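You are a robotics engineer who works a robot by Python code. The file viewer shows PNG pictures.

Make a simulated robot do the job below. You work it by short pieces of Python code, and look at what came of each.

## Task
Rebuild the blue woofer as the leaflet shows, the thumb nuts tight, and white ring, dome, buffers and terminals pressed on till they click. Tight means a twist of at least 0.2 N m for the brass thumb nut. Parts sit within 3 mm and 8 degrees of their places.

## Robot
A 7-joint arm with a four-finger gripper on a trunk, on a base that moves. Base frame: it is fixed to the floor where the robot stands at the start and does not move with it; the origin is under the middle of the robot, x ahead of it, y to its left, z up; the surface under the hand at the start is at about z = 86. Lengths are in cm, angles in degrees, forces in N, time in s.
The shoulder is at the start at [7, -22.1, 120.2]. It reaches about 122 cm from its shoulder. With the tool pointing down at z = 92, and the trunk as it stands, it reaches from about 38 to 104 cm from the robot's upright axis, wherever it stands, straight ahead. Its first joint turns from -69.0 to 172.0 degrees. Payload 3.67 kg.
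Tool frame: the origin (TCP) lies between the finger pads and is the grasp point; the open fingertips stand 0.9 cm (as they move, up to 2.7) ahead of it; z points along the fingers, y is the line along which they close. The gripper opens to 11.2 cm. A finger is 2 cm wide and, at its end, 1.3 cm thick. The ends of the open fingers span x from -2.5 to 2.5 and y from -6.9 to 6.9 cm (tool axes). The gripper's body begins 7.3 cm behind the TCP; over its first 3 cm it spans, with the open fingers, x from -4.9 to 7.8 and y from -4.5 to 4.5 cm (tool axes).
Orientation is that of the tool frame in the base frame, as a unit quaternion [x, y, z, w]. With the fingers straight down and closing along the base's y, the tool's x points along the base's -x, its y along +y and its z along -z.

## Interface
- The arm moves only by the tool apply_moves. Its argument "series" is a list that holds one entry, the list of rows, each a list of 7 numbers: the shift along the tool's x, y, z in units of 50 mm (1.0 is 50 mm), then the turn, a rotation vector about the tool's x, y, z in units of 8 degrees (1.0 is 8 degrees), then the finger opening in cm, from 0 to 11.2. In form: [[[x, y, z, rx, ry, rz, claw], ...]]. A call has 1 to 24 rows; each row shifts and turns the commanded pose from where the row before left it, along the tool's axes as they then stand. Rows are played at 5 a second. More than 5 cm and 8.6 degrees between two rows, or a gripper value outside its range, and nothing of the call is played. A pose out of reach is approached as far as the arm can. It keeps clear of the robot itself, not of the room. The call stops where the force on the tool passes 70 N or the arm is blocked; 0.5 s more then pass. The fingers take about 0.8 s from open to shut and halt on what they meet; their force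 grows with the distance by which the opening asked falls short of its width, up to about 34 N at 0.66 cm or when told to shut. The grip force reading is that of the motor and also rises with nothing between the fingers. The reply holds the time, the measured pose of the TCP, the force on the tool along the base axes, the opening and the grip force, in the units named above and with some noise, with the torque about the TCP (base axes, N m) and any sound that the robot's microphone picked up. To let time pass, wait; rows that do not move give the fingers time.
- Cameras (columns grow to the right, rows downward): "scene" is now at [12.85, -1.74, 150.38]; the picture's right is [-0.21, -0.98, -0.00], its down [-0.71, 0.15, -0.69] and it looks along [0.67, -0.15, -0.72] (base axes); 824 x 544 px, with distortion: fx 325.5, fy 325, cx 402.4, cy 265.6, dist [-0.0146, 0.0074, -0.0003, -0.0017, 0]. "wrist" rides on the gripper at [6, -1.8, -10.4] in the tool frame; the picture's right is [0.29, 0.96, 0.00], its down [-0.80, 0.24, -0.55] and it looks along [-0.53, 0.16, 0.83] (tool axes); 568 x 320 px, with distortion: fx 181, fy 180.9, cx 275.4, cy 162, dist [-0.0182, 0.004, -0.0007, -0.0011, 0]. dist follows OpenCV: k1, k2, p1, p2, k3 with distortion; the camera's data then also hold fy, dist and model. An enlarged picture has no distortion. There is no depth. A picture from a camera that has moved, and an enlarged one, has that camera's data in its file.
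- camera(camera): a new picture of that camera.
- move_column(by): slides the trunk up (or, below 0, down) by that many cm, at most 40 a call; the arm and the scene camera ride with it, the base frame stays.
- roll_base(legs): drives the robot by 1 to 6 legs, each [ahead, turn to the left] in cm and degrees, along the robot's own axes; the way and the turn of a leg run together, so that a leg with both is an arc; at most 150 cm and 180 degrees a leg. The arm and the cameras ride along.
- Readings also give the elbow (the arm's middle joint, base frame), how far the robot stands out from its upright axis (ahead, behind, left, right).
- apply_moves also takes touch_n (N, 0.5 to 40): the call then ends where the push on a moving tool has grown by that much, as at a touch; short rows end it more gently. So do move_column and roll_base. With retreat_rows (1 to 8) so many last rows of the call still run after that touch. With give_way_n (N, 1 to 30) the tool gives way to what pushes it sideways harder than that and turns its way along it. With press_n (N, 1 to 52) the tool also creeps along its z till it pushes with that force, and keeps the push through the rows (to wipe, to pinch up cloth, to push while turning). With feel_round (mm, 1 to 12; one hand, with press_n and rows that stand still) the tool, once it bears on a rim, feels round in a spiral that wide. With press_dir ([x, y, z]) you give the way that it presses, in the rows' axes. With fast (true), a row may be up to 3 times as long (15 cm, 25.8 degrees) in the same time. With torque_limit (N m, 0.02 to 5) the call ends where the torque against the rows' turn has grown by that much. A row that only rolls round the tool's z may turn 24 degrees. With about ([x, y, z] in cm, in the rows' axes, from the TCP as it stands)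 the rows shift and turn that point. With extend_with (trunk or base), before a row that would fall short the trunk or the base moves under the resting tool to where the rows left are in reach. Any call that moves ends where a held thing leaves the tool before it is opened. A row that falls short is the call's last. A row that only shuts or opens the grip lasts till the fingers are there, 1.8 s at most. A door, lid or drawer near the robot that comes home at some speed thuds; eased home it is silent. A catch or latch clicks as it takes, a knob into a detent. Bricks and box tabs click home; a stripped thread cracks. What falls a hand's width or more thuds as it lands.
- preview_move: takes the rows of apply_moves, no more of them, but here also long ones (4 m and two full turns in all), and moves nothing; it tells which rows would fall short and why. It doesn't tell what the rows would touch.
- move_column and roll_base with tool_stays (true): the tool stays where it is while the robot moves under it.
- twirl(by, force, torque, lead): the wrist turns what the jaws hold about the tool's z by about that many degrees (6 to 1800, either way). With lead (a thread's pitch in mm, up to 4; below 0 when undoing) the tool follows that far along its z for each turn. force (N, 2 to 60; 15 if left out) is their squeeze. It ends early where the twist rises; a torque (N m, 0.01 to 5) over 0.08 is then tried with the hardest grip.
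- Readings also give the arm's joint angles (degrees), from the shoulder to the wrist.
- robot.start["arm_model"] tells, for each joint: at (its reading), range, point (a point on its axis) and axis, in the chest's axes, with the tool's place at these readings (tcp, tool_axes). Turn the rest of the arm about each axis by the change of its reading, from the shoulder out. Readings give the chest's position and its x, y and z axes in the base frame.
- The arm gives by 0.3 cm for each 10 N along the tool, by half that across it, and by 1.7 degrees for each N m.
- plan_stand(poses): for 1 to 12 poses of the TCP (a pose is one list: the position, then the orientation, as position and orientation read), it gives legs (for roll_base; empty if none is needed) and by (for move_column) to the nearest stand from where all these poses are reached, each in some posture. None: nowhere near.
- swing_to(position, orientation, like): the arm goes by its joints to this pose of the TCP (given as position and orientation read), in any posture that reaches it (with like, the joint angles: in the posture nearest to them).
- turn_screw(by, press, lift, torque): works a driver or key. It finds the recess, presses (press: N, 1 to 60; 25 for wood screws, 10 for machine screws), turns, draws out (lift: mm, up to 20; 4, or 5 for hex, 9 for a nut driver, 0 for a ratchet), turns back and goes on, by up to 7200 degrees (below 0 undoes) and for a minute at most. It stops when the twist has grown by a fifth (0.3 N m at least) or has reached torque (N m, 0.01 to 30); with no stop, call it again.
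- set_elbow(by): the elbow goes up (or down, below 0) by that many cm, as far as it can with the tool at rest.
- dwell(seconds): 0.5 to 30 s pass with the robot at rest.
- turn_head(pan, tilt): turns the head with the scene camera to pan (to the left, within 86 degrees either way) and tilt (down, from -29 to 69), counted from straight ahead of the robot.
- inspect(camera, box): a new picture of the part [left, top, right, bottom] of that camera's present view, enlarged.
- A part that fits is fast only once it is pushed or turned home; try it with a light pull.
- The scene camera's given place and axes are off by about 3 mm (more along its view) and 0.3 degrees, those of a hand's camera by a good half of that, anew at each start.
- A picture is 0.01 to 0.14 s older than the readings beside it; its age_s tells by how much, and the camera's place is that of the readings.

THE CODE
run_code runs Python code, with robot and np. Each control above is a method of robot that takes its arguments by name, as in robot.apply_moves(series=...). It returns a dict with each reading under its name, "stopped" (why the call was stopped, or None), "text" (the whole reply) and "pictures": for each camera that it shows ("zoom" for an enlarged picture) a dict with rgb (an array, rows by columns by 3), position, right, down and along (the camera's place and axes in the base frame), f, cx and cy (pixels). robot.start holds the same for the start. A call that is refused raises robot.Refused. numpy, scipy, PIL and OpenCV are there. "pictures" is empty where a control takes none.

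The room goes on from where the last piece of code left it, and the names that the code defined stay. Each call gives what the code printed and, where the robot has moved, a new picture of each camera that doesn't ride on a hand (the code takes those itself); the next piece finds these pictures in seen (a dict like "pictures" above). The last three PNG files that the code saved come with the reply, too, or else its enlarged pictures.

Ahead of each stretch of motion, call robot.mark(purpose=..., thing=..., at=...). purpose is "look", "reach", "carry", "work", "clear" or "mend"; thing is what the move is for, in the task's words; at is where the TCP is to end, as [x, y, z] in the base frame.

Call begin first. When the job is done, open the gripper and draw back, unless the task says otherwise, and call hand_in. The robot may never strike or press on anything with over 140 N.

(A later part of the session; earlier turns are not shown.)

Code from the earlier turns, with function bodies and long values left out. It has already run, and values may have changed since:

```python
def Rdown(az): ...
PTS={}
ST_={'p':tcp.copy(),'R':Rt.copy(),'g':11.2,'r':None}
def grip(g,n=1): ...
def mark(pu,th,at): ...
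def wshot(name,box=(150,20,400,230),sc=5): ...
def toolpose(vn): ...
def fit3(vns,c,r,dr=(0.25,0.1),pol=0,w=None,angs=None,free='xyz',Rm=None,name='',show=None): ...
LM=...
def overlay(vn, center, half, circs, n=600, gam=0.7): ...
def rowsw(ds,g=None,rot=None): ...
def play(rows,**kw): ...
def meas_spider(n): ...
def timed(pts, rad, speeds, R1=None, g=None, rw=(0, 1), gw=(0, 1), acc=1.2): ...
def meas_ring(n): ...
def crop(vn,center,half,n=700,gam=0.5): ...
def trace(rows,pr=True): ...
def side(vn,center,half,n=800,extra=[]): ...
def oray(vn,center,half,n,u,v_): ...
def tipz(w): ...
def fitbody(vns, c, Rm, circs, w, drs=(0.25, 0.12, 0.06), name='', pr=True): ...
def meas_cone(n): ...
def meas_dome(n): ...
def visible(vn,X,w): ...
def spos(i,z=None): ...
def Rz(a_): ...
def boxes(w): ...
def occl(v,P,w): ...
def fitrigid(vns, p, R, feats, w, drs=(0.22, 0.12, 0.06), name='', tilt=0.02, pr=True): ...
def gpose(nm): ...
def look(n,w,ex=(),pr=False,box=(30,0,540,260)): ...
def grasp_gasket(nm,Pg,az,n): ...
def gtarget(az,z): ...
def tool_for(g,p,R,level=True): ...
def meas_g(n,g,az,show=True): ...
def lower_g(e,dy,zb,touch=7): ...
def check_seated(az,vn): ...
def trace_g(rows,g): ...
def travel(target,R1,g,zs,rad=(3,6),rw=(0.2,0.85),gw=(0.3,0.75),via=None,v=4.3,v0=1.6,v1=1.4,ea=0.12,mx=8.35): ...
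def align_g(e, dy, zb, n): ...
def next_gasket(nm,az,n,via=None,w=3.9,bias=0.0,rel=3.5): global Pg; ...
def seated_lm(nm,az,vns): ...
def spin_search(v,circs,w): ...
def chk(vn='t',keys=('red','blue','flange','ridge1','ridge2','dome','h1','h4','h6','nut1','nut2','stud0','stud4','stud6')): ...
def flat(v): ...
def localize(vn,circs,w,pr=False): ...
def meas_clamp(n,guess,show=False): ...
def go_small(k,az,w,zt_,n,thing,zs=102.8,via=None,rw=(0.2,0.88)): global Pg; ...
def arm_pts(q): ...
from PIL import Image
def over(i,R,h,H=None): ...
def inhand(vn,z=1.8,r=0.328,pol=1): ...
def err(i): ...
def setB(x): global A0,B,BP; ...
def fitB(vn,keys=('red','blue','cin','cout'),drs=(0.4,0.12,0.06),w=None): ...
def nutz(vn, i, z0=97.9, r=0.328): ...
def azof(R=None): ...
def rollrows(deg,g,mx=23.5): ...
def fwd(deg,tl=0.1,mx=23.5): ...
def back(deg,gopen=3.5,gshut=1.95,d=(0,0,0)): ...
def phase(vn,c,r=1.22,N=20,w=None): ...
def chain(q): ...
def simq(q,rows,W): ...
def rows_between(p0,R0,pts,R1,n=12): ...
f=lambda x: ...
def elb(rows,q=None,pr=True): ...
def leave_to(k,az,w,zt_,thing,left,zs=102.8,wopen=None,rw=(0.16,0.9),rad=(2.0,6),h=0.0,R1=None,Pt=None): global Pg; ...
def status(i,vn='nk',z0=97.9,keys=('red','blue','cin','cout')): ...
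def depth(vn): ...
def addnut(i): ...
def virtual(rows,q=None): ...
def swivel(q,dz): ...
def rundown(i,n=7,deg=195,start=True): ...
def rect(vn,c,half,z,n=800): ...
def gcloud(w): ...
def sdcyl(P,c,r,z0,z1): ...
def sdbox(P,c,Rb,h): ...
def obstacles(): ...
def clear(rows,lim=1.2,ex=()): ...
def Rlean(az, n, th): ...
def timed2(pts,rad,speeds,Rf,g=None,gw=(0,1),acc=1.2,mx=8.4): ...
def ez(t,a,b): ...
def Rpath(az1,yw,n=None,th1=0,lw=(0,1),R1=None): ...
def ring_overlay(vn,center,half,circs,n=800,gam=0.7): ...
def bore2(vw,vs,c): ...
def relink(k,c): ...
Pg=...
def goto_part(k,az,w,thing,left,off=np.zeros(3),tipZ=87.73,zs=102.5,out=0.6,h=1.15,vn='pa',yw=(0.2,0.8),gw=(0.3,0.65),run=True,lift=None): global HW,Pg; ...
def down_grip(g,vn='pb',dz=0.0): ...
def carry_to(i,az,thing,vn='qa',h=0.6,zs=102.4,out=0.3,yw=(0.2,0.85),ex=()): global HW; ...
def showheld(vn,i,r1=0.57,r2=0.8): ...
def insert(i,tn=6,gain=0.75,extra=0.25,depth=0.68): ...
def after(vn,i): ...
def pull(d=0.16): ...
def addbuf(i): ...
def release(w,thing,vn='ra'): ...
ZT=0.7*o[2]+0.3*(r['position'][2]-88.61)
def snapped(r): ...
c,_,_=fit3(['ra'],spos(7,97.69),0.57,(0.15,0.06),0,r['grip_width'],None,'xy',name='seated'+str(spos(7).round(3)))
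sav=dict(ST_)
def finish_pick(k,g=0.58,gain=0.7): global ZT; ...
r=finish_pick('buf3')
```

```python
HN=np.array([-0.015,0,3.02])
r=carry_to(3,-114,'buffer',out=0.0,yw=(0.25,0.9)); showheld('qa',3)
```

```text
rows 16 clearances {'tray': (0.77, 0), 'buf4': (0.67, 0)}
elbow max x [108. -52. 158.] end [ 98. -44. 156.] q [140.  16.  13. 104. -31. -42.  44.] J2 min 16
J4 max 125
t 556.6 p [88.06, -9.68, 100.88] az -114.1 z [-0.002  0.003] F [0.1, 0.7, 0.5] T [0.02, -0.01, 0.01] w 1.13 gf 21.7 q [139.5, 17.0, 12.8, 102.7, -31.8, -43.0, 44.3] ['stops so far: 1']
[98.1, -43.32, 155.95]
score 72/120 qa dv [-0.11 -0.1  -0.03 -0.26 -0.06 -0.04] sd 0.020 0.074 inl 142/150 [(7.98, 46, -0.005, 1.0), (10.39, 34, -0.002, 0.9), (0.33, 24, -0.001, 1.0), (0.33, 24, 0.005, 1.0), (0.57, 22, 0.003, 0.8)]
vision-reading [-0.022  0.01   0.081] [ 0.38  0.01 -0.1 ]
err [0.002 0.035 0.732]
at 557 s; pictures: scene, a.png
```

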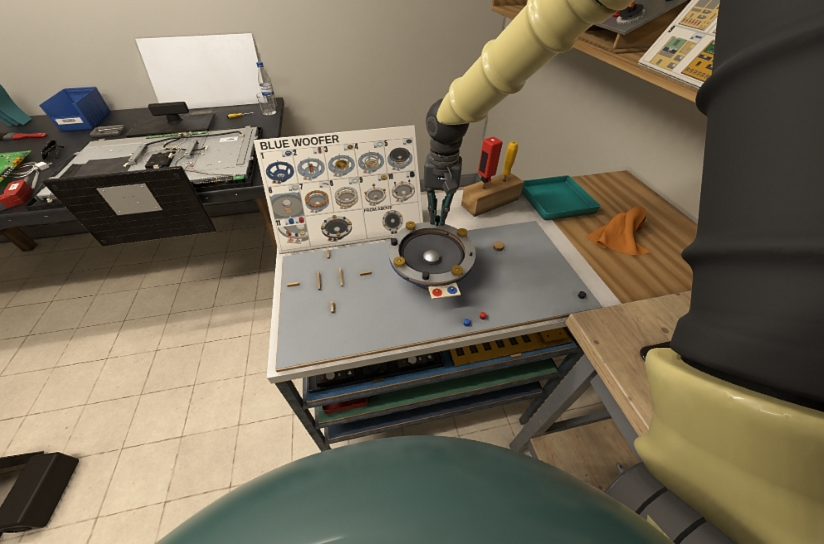

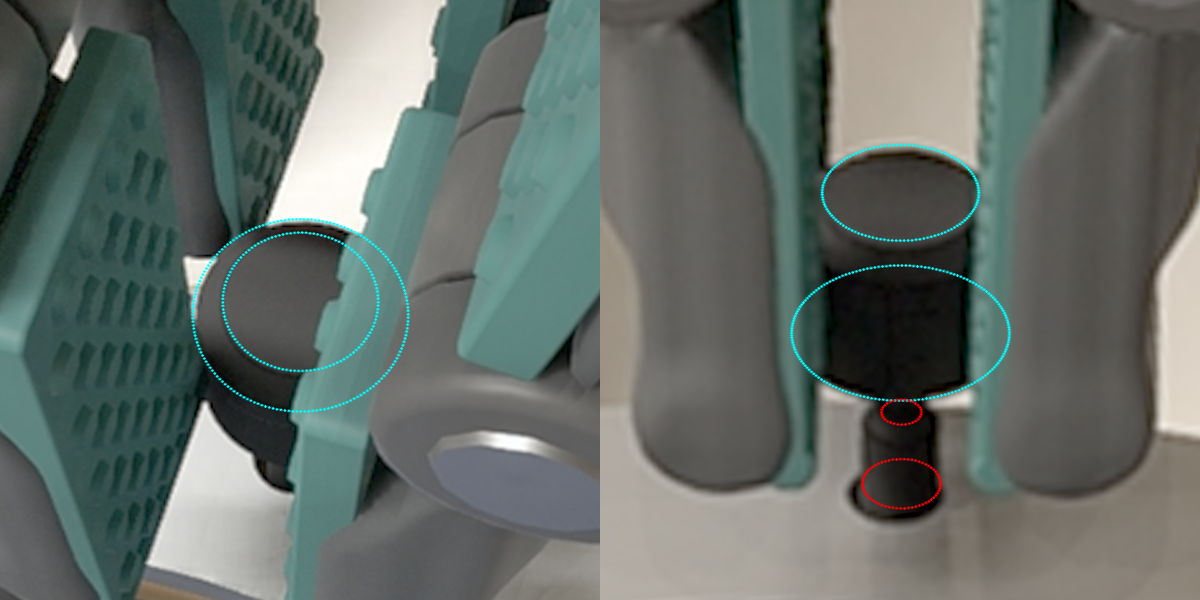

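```python
def pull2(r):
    F=np.array(r['wrist_force']); d=0.15+0.036*max(F[2],0); z0=r['position'][2]; lat=0.010*F[:2]
    r=play(rowsw([[lat[0],lat[1],d*0.55],[0,0,d*0.45],[0,0,0],[0,0,0],[0,0,0]])); print('asked %.2f dz %.2f'%(d,r['position'][2]-z0)); return r
mark('work','buffer',ST_['p']-[0,0,1.35])
r=insert(3,tn=7.5,gain=0.0,extra=0.2); after('qb',3)
if snapped(r) and err(3)[2]<-0.55: r=pull2(r); look('qc',1.15,ex=('pin3',)); print(err(3))
```

```text
t 559.4 p [88.12, -9.75, 99.55] az -114.2 z [-0.004  0.002] F [-1.9, -0.3, 1.9] T [-0.02, 0.02, 0.0] w 1.13 gf 22.0 q [138.5, 16.7, 12.5, 102.8, -31.8, -41.7, 44.3] ['heard: snap', 'stops so far: 1', "stopped in row 10: the force on the tool changed by as much as was asked; the commanded pose now lies on the row's line, as far along as the tool got"]
basket [-0.039 -0.008 -1.577] inl 267/278
score 68/120 qb dv [ 0.07 -0.   -0.11 -0.25 -0.13 -0.05] sd 0.019 0.066 inl 142/147 
vision-reading [-0.134  0.046 -0.052] [ 0.25 -0.02  0.08]
err [-0.009  0.004 -0.612]
t 560.4 p [88.12, -9.75, 99.55] az -114.1 z [-0.004 -0.   ] F [-0.9, -0.8, -5.3] T [-0.08, 0.11, 0.0] w 1.13 gf 21.6 q [138.5, 16.7, 12.5, 102.7, -31.7, -41.9, 44.2] ['mean force: [-2.04, -1.13, -4.42]', 'stops so far: 1']
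asked 0.22 dz 0.00
score 71/120 qc dv [ 0.15 -0.01  0.03 -0.09 -0.01  0.04] sd 0.017 0.061 inl 135/150 
vision-reading [-0.032  0.025 -0.168] [-0.1  -0.09  0.03]
[-0.011   0.0016 -0.6119]
at 560 s; pictures: scene, a.png
```

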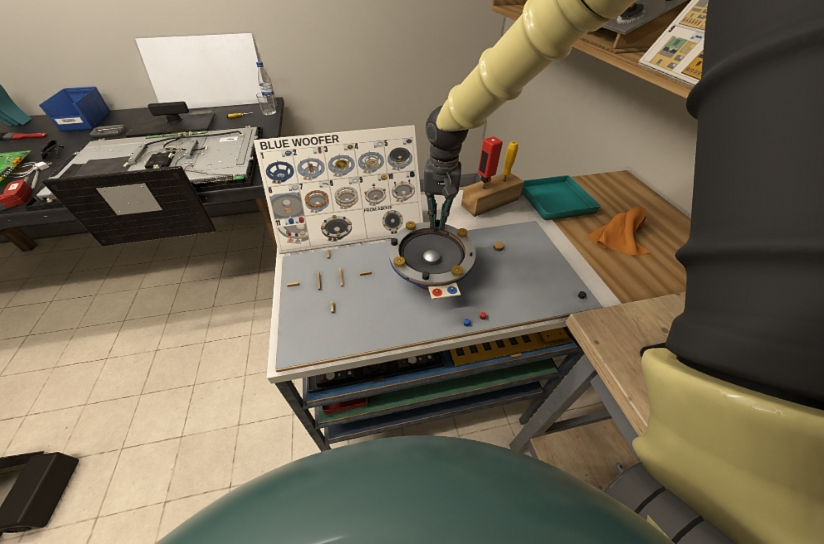

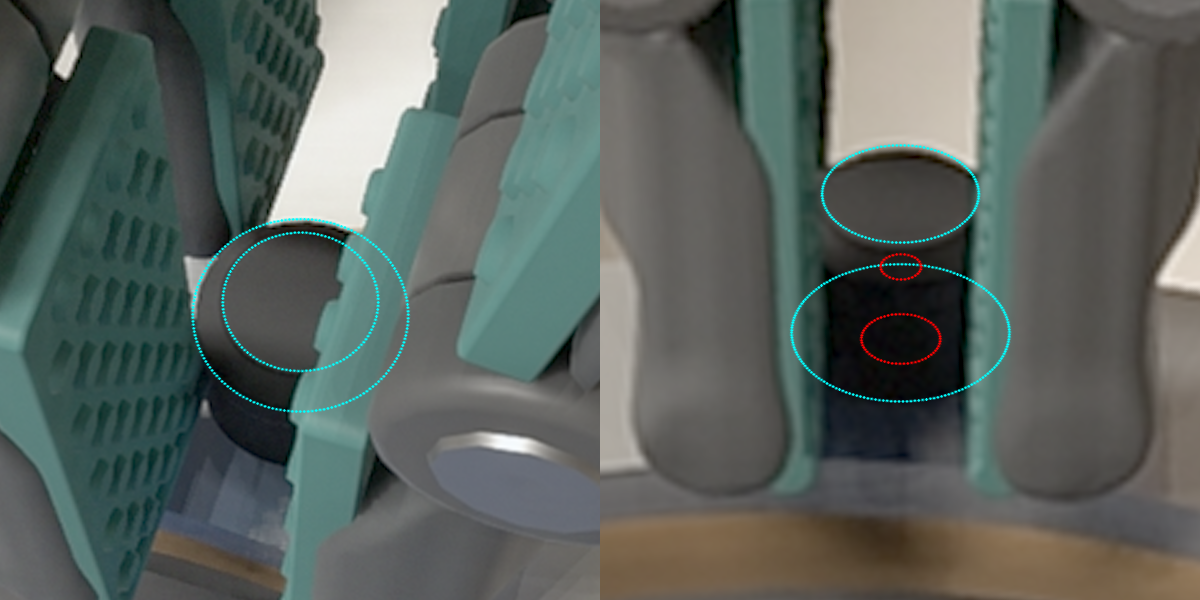

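```python
addbuf(3); r=release(2.3,'buffer')
c,_,_=fit3(['ra'],spos(3,97.69),0.57,(0.15,0.06),0,r['grip_width'],None,'xy',name='seated'+str(spos(3).round(3)))
Image.fromarray(overlay('ra',c,2.5,[(c,0.57),(spos(3,96.41),0.75)],600,0.55)).save('b.png')
r=goto_part('buf4',-158,2.4,'buffer','buffer',out=0.0,h=1.2,yw=(0.15,0.7))
assert np.linalg.norm((ST_['p']-Pg)[:2])<0.45
r=finish_pick('buf4')
```

```text
t 561.9 p [88.17, -9.74, 99.53] az -114.2 z [-0.006  0.001] F [0.0, 0.2, -0.1] T [0.01, 0.01, 0.0] w 2.29 gf 0.1 q [138.5, 16.7, 12.5, 102.8, -31.7, -41.7, 44.2] ['mean force: [-0.09, -0.01, -0.38]', 'stops so far: 1']
score 72/139 ra dv [-0.05 -0.13 -0.05 -0.23 -0.09  0.07] sd 0.017 0.069 inl 156/174 
vision-reading [-0.002  0.023 -0.041] [ 0.25  0.04 -0.  ]
seated[87.991 -9.674 97.09 ] [87.987 -9.644 97.69 ] r 0.570  n [80] inl 0.75
rows 17 clearances {'ring': (0.71, 0), 'post3': (0.42, 0), 'buf4': (0.59, 16)}
elbow max x [111. -56. 157.] end [111. -56. 157.] q [152.  31. -25. 122. -33. -22.  59.] J2 min 17
J4 max 122
t 565.6 p [117.26, -34.89, 91.72] az -157.9 z [ 0.003 -0.006] F [-0.8, -0.3, -0.2] T [0.02, -0.01, -0.01] w 2.29 gf 0.1 q [151.4, 30.9, -25.0, 120.9, -33.1, -23.0, 58.2] ['stops so far: 1']
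[111.31, -55.35, 157.22]
score 10/23 pa dv [-0.    0.01  0.03 -0.    0.    0.  ] sd 0.071 0.100 inl 19/19 
vision-reading [-0.029  0.039  0.14 ] [-0.34 -0.19  0.12]
off [-0.012  0.008  1.41 ]
t 566.4 p [117.36, -34.82, 90.45] az -157.9 z [ 0.003 -0.006] F [-0.3, 0.0, 0.3] T [0.0, -0.01, 0.0] w 2.29 gf 0.1 q [149.7, 31.3, -24.8, 120.5, -33.1, -21.7, 58.1] ['stops so far: 1']
score 11/24 pb dv [-0.02  0.02 -0.02 -0.01 -0.01 -0.  ] sd 0.061 0.100 inl 23/23 
vision-reading [ 0.134  0.055 -0.051] [0.02 0.08 0.12]
to part [0.179 0.047 1.666]
ZT 1.735627669708947
t 567.2 p [117.38, -35.0, 90.42] az -157.9 z [ 0.005 -0.007] F [1.2, -0.5, 1.7] T [-0.03, -0.06, 0.01] w 1.2 gf 27.5 q [149.8, 31.2, -24.9, 120.5, -33.1, -21.8, 58.1] ['mean force: [0.42, -0.11, 0.77]', 'stops so far: 1']
at 567 s; pictures: scene, b.png, a.png
```

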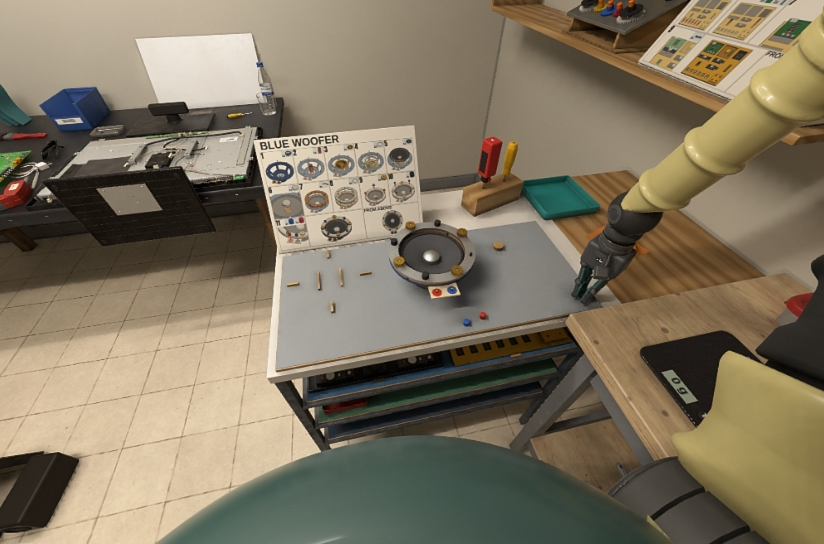

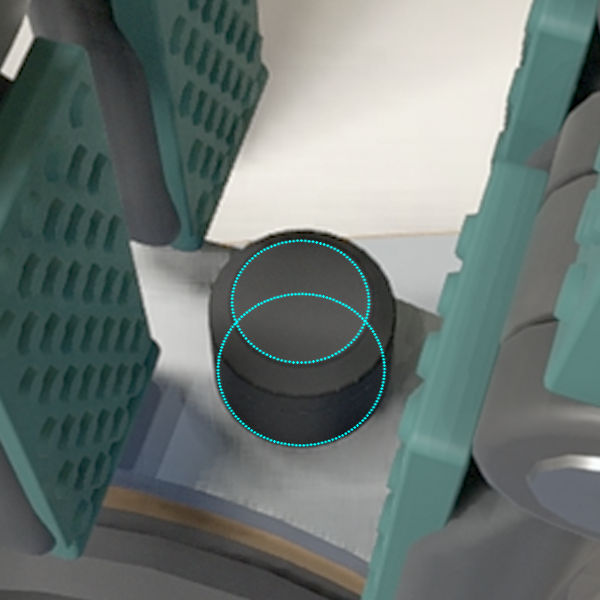

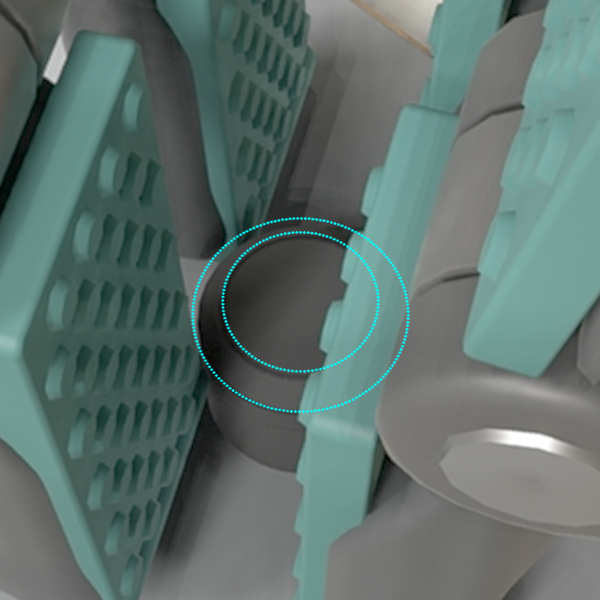

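```python
HN=np.array([0.015,0,3.04])
r=carry_to(1,-122,'buffer',out=0.0,yw=(0.4,0.92)); showheld('qa',1)
```

```text
rows 14 clearances {'tray': (0.75, 0)}
elbow max x [112. -55. 157.] end [ 99. -51. 161.] q [150.  18.   4. 121. -33. -34.  51.] J2 min 18
J4 max 123
t 570.3 p [92.15, -22.24, 101.09] az -122.1 z [-0.006 -0.001] F [-0.1, -0.7, -0.3] T [0.02, 0.01, 0.0] w 1.2 gf 26.5 q [150.1, 18.6, 3.8, 120.1, -32.8, -34.2, 50.9] ['stops so far: 1']
[99.72, -50.95, 160.88]
score 89/173 qa dv [-0.07  0.02  0.07 -0.1   0.01  0.02] sd 0.015 0.037 inl 192/230 [(1.1, 5, 0.019, 1.0), (7.98, 66, 0.004, 1.0), (10.39, 64, -0.002, 0.9), (0.33, 24, 0.001, 1.0), (0.33, 24, -0.014, 0.6), (0.57, 24, 0.001, 0.3), (0.57, 23, 0.009, 0.9)]
vision-reading [-0.06  -0.012  0.175] [ 0.07  0.21 -0.13]
err [-0.009 -0.02   0.883]
at 570 s; pictures: scene, a.png
```

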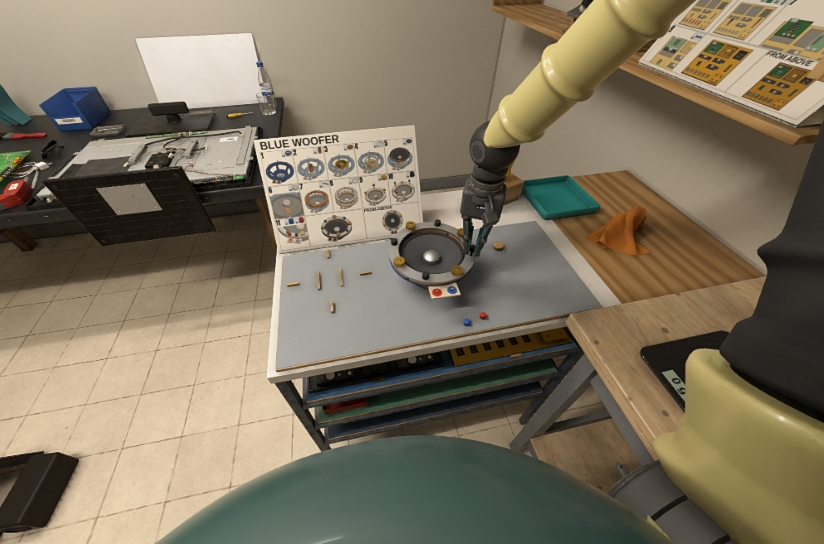

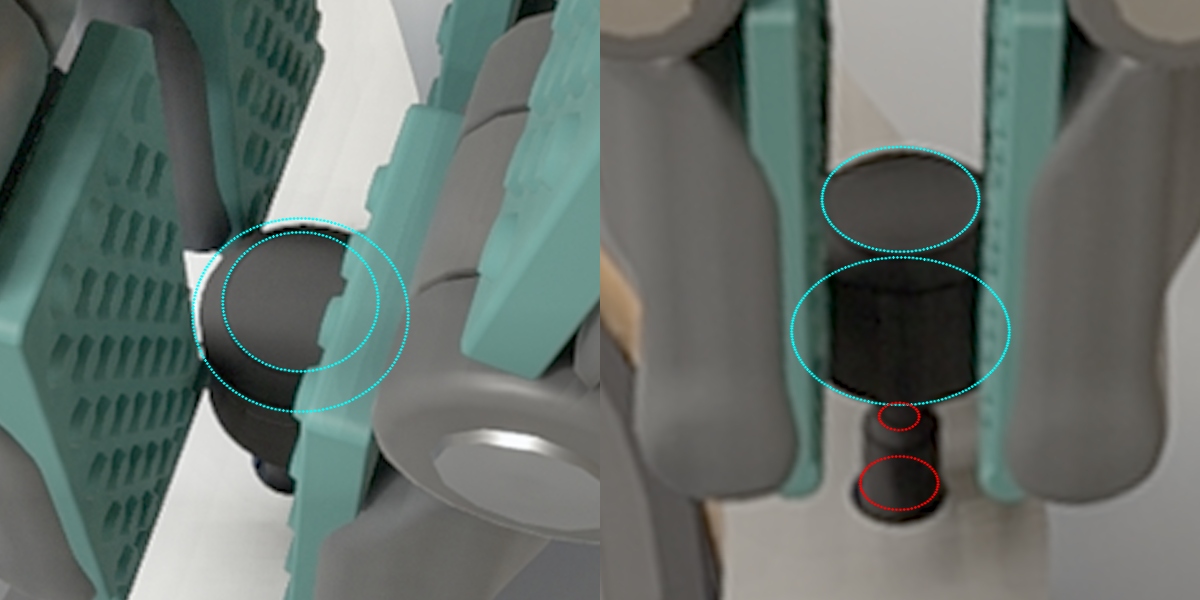

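```python
HN=np.array([0.025,-0.025,3.05]); print(err(1))
mark('work','buffer',ST_['p']-[0,0,1.5])
r=insert(1,tn=7.5,gain=0.6,extra=0.2); after('qb',1)
if snapped(r) and err(1)[2]<-0.55: r=pull2(r); look('qc',1.15,ex=('pin1',)); print(err(1))
```

```text
[ 0.0068 -0.0421  0.8725]
t 573.0 p [91.96, -22.25, 99.68] az -122.2 z [-0.006  0.003] F [-1.0, -1.7, 3.0] T [0.1, 0.06, -0.03] w 1.2 gf 27.4 q [148.7, 18.2, 3.4, 120.2, -32.8, -32.4, 50.9] ['heard: snap', 'stops so far: 1', "stopped in row 11: the force on the tool changed by as much as was asked; the commanded pose now lies on the row's line, as far along as the tool got"]
basket [-0.027 -0.011 -1.58 ] inl 264/277
score 75/168 qb dv [ 0.12 -0.07  0.04 -0.11 -0.03  0.11] sd 0.016 0.040 inl 187/221 
vision-reading [-0.054  0.022 -0.113] [0.01 0.09 0.01]
err [-0.036 -0.034 -0.573]
t 574.1 p [92.06, -22.27, 99.95] az -122.1 z [-0.005  0.002] F [0.1, -0.5, 0.6] T [0.01, 0.02, 0.0] w 1.2 gf 26.9 q [149.0, 18.1, 3.5, 120.1, -32.7, -32.8, 50.9] ['mean force: [0.04, -0.22, -0.14]', 'heard: pop', 'stops so far: 1']
asked 0.26 dz 0.27
score 79/165 qc dv [ 0.02 -0.04 -0.07  0.01  0.03  0.05] sd 0.015 0.038 inl 190/222 
vision-reading [-0.039  0.061  0.005] [-0.05 -0.04 -0.07]
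[-0.0313 -0.002  -0.2731]
at 574 s; pictures: scene, a.png
```

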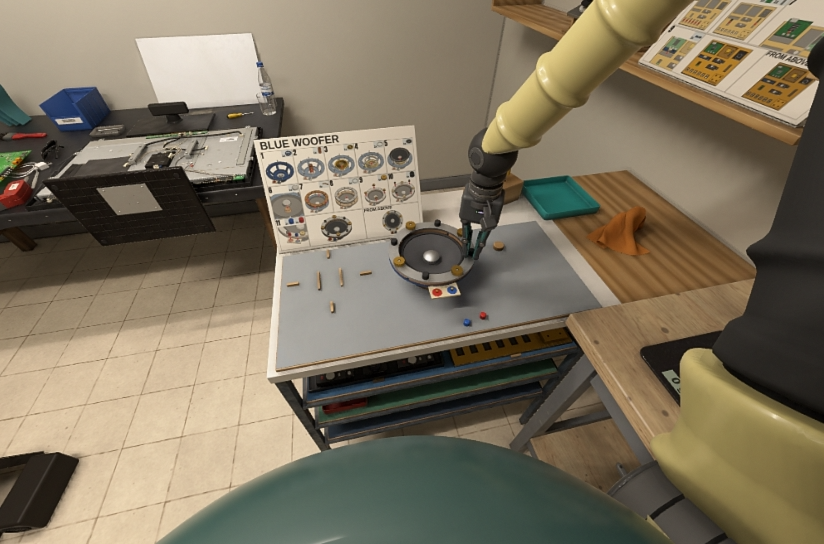

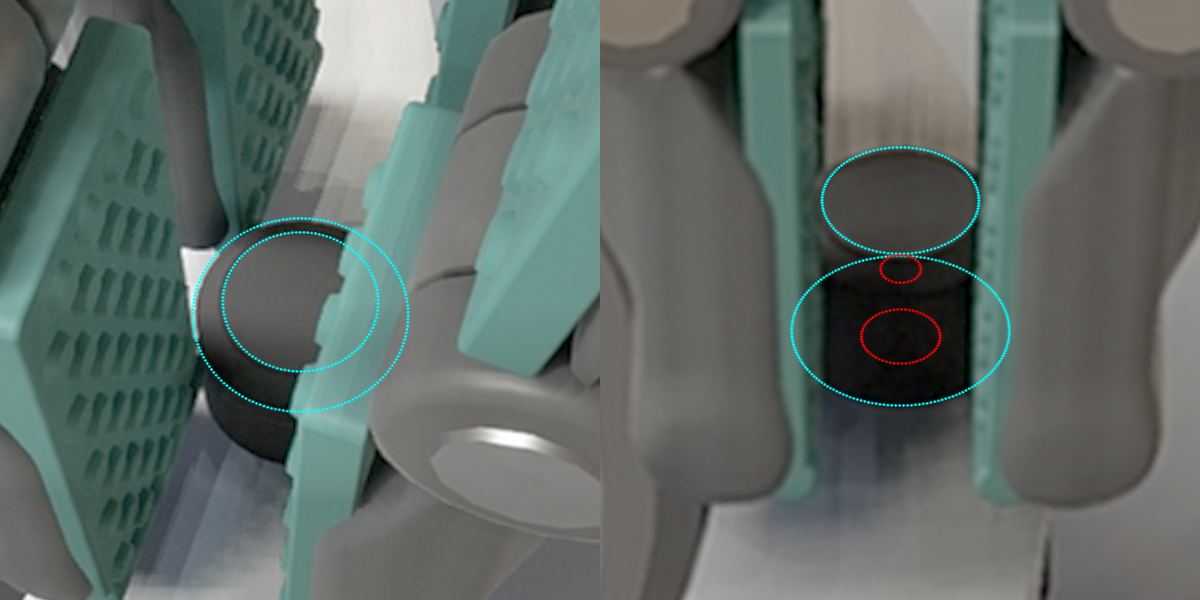

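```python
mark('work','buffer',ST_['p']-[0,0,0.4])
r=play(rowsw([[0,0,0.25],[0,0,0.25]])); look('qd',1.2,ex=('pin1',)); e=err(1); print('err',e)
r=play(rowsw([[-0.5*e[0],-0.5*e[1],-0.16]]+[[0,0,-0.15]]*8),touch_n=11); after('qb',1)
```

```text
t 574.8 p [91.85, -22.12, 100.37] az -122.1 z [-0.005  0.002] F [-0.3, 0.5, 0.4] T [-0.01, 0.02, 0.02] w 1.2 gf 27.5 q [149.5, 18.1, 3.6, 120.1, -32.4, -33.2, 50.8] ['stops so far: 1']
score 84/168 qd dv [ 0.03 -0.06 -0.03 -0.14 -0.    0.03] sd 0.015 0.037 inl 188/226 
vision-reading [-0.104  0.015  0.042] [ 0.04 -0.05 -0.03]
err [-0.1489  0.0361  0.2694]
t 577.2 p [91.9, -22.33, 99.66] az -122.2 z [-0.003 -0.004] F [3.3, -2.2, 2.5] T [-0.04, -0.11, 0.03] w 1.2 gf 27.2 q [148.7, 17.7, 3.3, 120.2, -32.4, -32.4, 50.8] ['heard: snap', 'stops so far: 1', "stopped in row 9: the force on the tool changed by as much as was asked; the commanded pose now lies on the row's line, as far along as the tool got"]
basket [-0.034 -0.005 -1.584] inl 265/278
score 77/166 qb dv [ 0.   -0.13  0.06 -0.05  0.02  0.08] sd 0.015 0.039 inl 185/222 
vision-reading [-0.007  0.108 -0.071] [ 0.24 -0.01 -0.01]
err [-0.026 -0.043 -0.551]
at 577 s; pictures: scene, a.png
```

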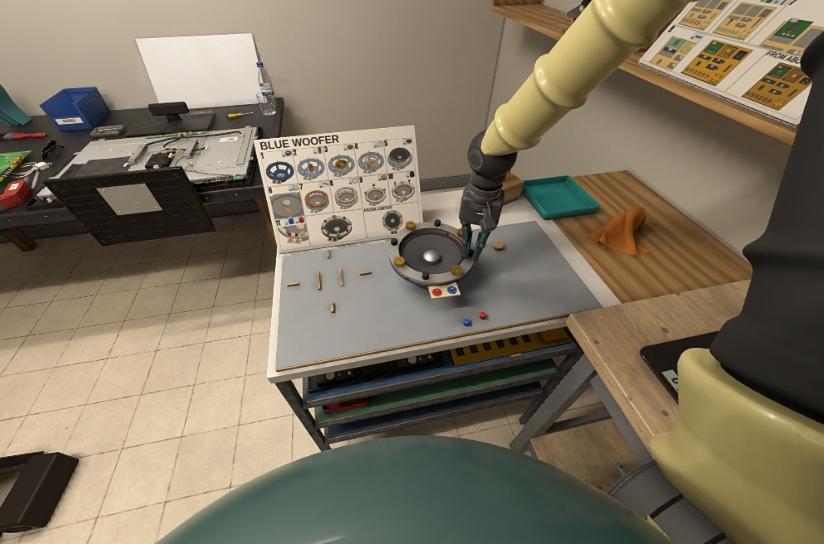

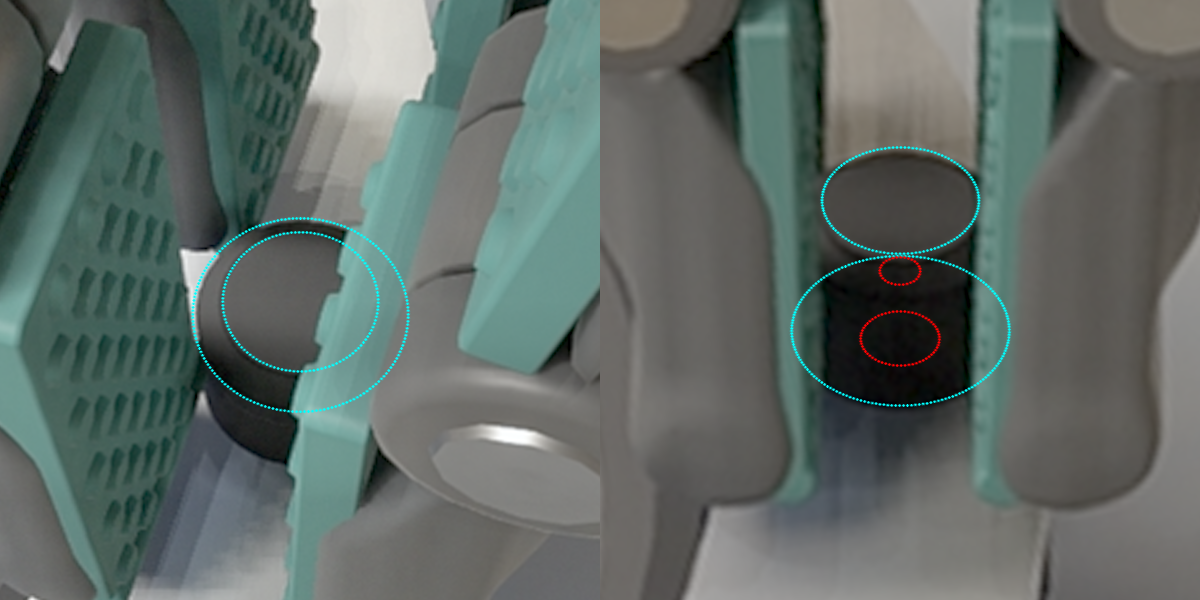

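```python
r=play(rowsw([[0.015,-0.01,0.08],[0,0,0.06],[0,0,0],[0,0,0],[0,0,0]]))
```

```text
t 578.2 p [91.91, -22.32, 99.66] az -122.2 z [-0.004 -0.005] F [-1.0, -3.4, -1.2] T [0.02, 0.01, -0.01] w 1.2 gf 26.9 q [148.7, 17.9, 3.3, 120.1, -32.4, -32.5, 50.6] ['mean force: [-1.64, -2.76, -1.42]', 'stops so far: 1']
at 578 s; pictures: scene
```

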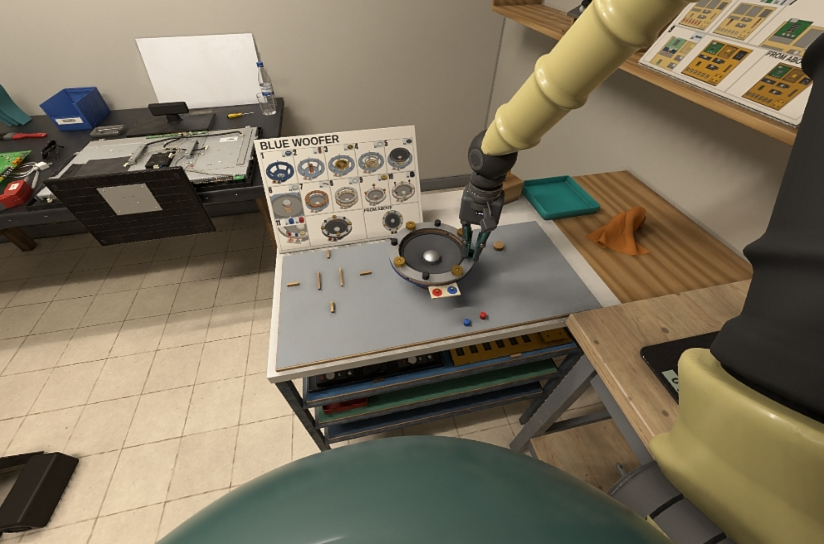

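```python
r=play(rowsw([[0,-0.02,0.06],[0,0,0],[0,0,0],[0,0,0]])); look('qc',1.2,ex=('pin1',)); print(err(1))
```

```text
t 579.1 p [91.91, -22.32, 99.66] az -122.1 z [-0.006 -0.001] F [-2.4, 0.0, -2.2] T [-0.11, 0.01, 0.01] w 1.2 gf 27.2 q [148.7, 17.9, 3.4, 120.1, -32.4, -32.5, 50.6] ['mean force: [-1.16, -0.42, -1.86]', 'stops so far: 1']
score 78/166 qc dv [-0.02 -0.08  0.01 -0.09  0.    0.11] sd 0.016 0.039 inl 186/222 
vision-reading [-0.008  0.075 -0.169] [ 0.02  0.15 -0.05]
[-0.031  -0.0401 -0.5736]
at 579 s; pictures: scene, 3448_zoom.png, 3449_zoom.png, 3450_zoom.png
```

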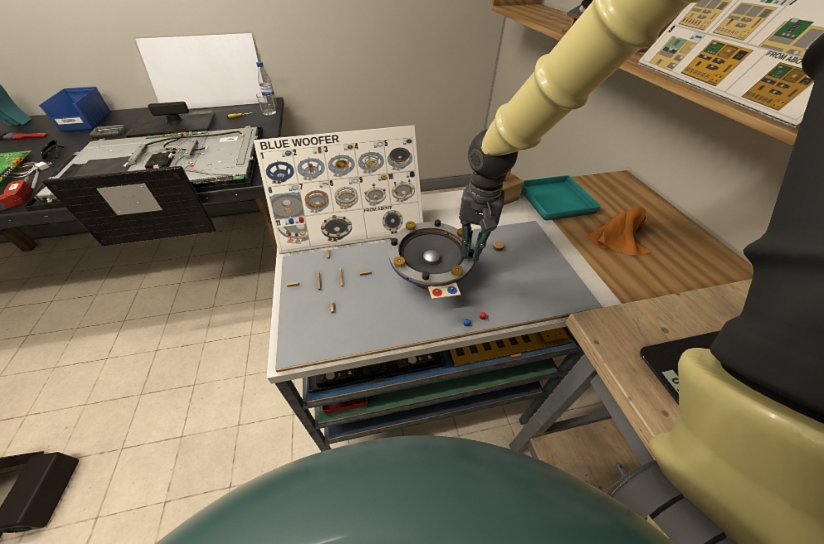

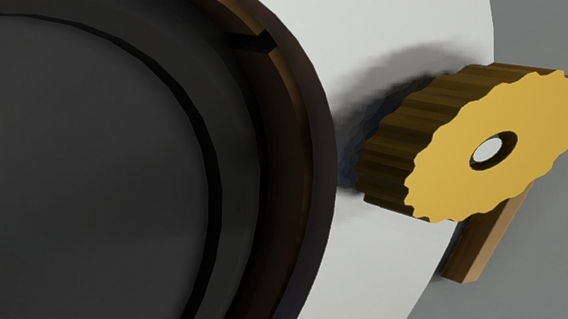

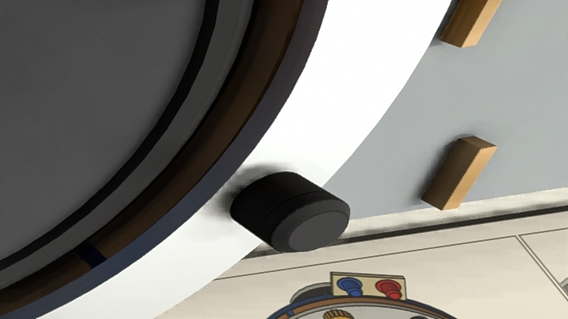

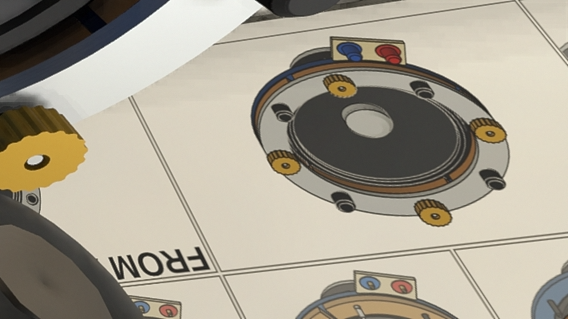

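```python
r=play(rowsw([[-0.01,0,0.06],[0,0,0],[0,0,0],[0,0,0]]))
if 'pop' not in r['text'] and r['mean force'][2]>-3.0: r=play(rowsw([[0,0,0.04],[0,0,0],[0,0,0],[0,0,0]]))
look('qc',1.2,ex=('pin1',)); print(err(1))
```

```text
t 580.0 p [91.92, -22.33, 99.66] az -122.1 z [-0.008  0.002] F [-0.9, 2.5, -4.9] T [-0.01, 0.06, -0.03] w 1.2 gf 26.9 q [148.8, 17.9, 3.3, 120.2, -32.4, -32.3, 50.6] ['mean force: [-1.16, 1.89, -4.48]', 'stops so far: 1']
score 75/166 qc dv [ 0.08 -0.1  -0.03 -0.02 -0.01  0.15] sd 0.016 0.041 inl 185/220 
vision-reading [ 0.005  0.029 -0.055] [ 0.05 -0.03 -0.07]
[-0.027  -0.0401 -0.5587]
at 580 s; pictures: scene, 3471_zoom.png, 3472_zoom.png, 3473_zoom.png
```

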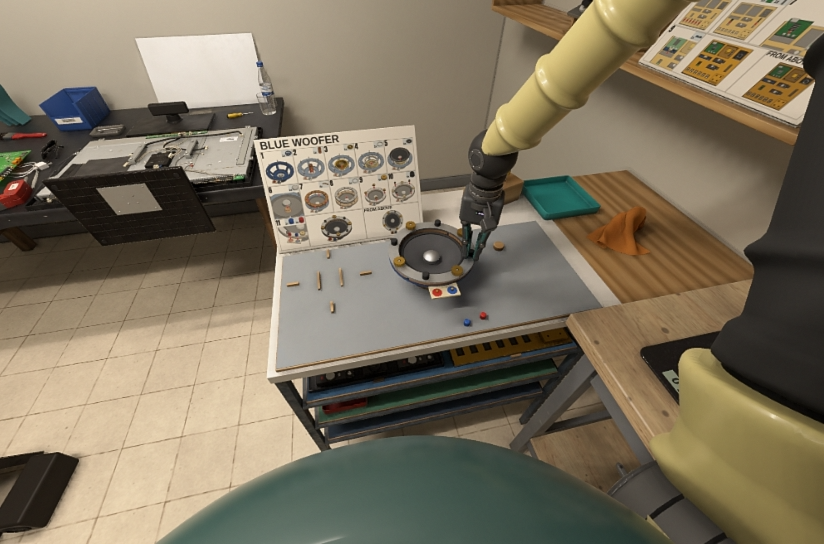

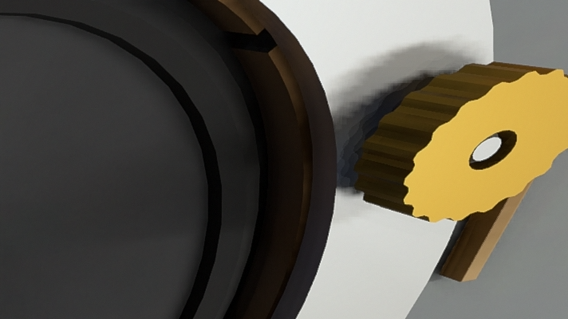

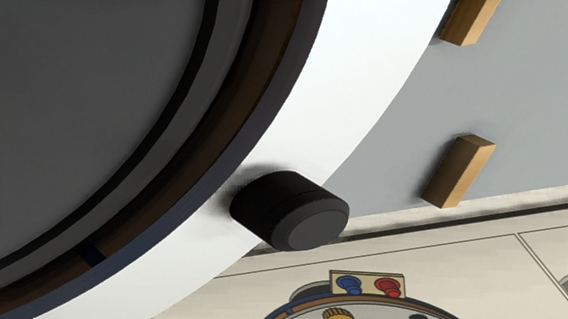

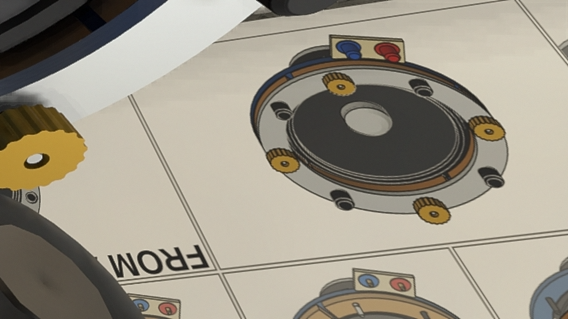

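```python
addbuf(1); r=release(2.3,'buffer')
c,_,_=fit3(['ra'],spos(1,97.69),0.57,(0.15,0.06),0,r['grip_width'],None,'xy',name='seated'+str(spos(1).round(3)))
Image.fromarray(overlay('ra',c,2.5,[(c,0.57),(spos(1,96.41),0.75)],600,0.55)).save('b.png')
import linecache
ks=sorted([k for k in linecache.cache if str(k).startswith('code') and str(k)[4:].isdigit()],key=lambda k:int(k[4:]))
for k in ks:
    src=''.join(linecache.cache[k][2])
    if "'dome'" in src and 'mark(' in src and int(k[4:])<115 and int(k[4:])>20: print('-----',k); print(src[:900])
```

```text
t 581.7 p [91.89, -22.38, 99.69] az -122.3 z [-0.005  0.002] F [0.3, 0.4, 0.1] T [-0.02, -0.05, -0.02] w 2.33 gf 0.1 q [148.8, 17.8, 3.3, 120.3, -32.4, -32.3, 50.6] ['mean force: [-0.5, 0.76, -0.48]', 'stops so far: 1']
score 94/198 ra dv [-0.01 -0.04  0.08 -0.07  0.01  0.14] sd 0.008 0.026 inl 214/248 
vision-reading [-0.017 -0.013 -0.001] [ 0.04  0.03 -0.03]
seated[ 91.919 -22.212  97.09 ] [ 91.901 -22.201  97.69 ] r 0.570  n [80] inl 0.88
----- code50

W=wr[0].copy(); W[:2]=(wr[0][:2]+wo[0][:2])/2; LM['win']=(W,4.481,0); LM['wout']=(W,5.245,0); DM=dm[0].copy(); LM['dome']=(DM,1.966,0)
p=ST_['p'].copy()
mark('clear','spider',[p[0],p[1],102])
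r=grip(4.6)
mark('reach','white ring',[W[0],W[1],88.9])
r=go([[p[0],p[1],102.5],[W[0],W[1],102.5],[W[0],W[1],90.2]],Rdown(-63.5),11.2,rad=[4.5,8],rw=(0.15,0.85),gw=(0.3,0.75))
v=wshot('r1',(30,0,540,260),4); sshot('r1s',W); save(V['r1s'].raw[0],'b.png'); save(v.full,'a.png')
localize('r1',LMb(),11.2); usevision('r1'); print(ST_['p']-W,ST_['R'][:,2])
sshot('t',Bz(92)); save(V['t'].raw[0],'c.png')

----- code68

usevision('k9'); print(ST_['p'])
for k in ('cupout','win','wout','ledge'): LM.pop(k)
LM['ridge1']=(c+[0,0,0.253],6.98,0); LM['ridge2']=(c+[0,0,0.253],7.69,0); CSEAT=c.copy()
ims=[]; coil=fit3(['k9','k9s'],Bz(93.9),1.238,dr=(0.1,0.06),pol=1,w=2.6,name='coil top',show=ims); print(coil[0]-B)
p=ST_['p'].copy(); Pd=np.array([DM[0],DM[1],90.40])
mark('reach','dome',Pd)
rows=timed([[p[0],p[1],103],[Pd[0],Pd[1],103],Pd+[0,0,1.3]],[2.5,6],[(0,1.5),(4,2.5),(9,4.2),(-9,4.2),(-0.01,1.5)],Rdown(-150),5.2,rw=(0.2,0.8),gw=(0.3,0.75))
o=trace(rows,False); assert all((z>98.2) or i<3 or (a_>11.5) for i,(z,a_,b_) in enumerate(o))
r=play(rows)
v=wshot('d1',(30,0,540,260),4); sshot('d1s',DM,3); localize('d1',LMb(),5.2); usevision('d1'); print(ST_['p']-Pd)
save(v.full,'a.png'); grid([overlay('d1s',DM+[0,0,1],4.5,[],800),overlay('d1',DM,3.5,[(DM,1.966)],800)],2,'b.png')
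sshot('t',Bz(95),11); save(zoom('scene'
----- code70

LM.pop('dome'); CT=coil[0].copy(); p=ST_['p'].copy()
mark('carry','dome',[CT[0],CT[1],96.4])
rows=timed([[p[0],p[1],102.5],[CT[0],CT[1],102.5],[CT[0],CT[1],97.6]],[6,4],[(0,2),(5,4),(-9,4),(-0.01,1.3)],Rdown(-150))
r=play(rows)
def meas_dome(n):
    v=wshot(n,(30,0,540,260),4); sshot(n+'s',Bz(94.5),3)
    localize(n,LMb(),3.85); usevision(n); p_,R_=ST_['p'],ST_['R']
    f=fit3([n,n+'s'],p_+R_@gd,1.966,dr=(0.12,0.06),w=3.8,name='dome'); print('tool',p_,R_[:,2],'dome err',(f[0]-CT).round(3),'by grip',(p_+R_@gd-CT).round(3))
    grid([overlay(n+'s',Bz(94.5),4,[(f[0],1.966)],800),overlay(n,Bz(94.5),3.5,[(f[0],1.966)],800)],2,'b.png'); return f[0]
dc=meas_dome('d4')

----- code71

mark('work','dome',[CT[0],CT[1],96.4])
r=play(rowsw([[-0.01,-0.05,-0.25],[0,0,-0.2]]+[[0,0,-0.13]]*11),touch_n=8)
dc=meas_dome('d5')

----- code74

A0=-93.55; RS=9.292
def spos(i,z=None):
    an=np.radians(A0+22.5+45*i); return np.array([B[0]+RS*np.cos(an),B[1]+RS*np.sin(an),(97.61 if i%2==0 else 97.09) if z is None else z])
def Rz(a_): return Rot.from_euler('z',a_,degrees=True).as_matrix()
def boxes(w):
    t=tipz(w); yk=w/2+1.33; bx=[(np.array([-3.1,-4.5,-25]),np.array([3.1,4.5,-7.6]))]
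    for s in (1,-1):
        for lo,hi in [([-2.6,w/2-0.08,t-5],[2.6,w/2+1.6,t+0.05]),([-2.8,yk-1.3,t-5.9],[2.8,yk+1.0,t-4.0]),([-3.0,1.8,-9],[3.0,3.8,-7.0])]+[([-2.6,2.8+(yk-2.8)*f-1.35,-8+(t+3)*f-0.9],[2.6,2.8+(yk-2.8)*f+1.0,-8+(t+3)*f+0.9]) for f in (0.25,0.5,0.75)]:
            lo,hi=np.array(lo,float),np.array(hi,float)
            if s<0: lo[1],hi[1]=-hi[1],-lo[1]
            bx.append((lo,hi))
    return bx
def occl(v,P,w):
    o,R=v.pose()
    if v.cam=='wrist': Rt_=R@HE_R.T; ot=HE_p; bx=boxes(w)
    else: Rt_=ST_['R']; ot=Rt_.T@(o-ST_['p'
at 582 s; pictures: scene, b.png
```

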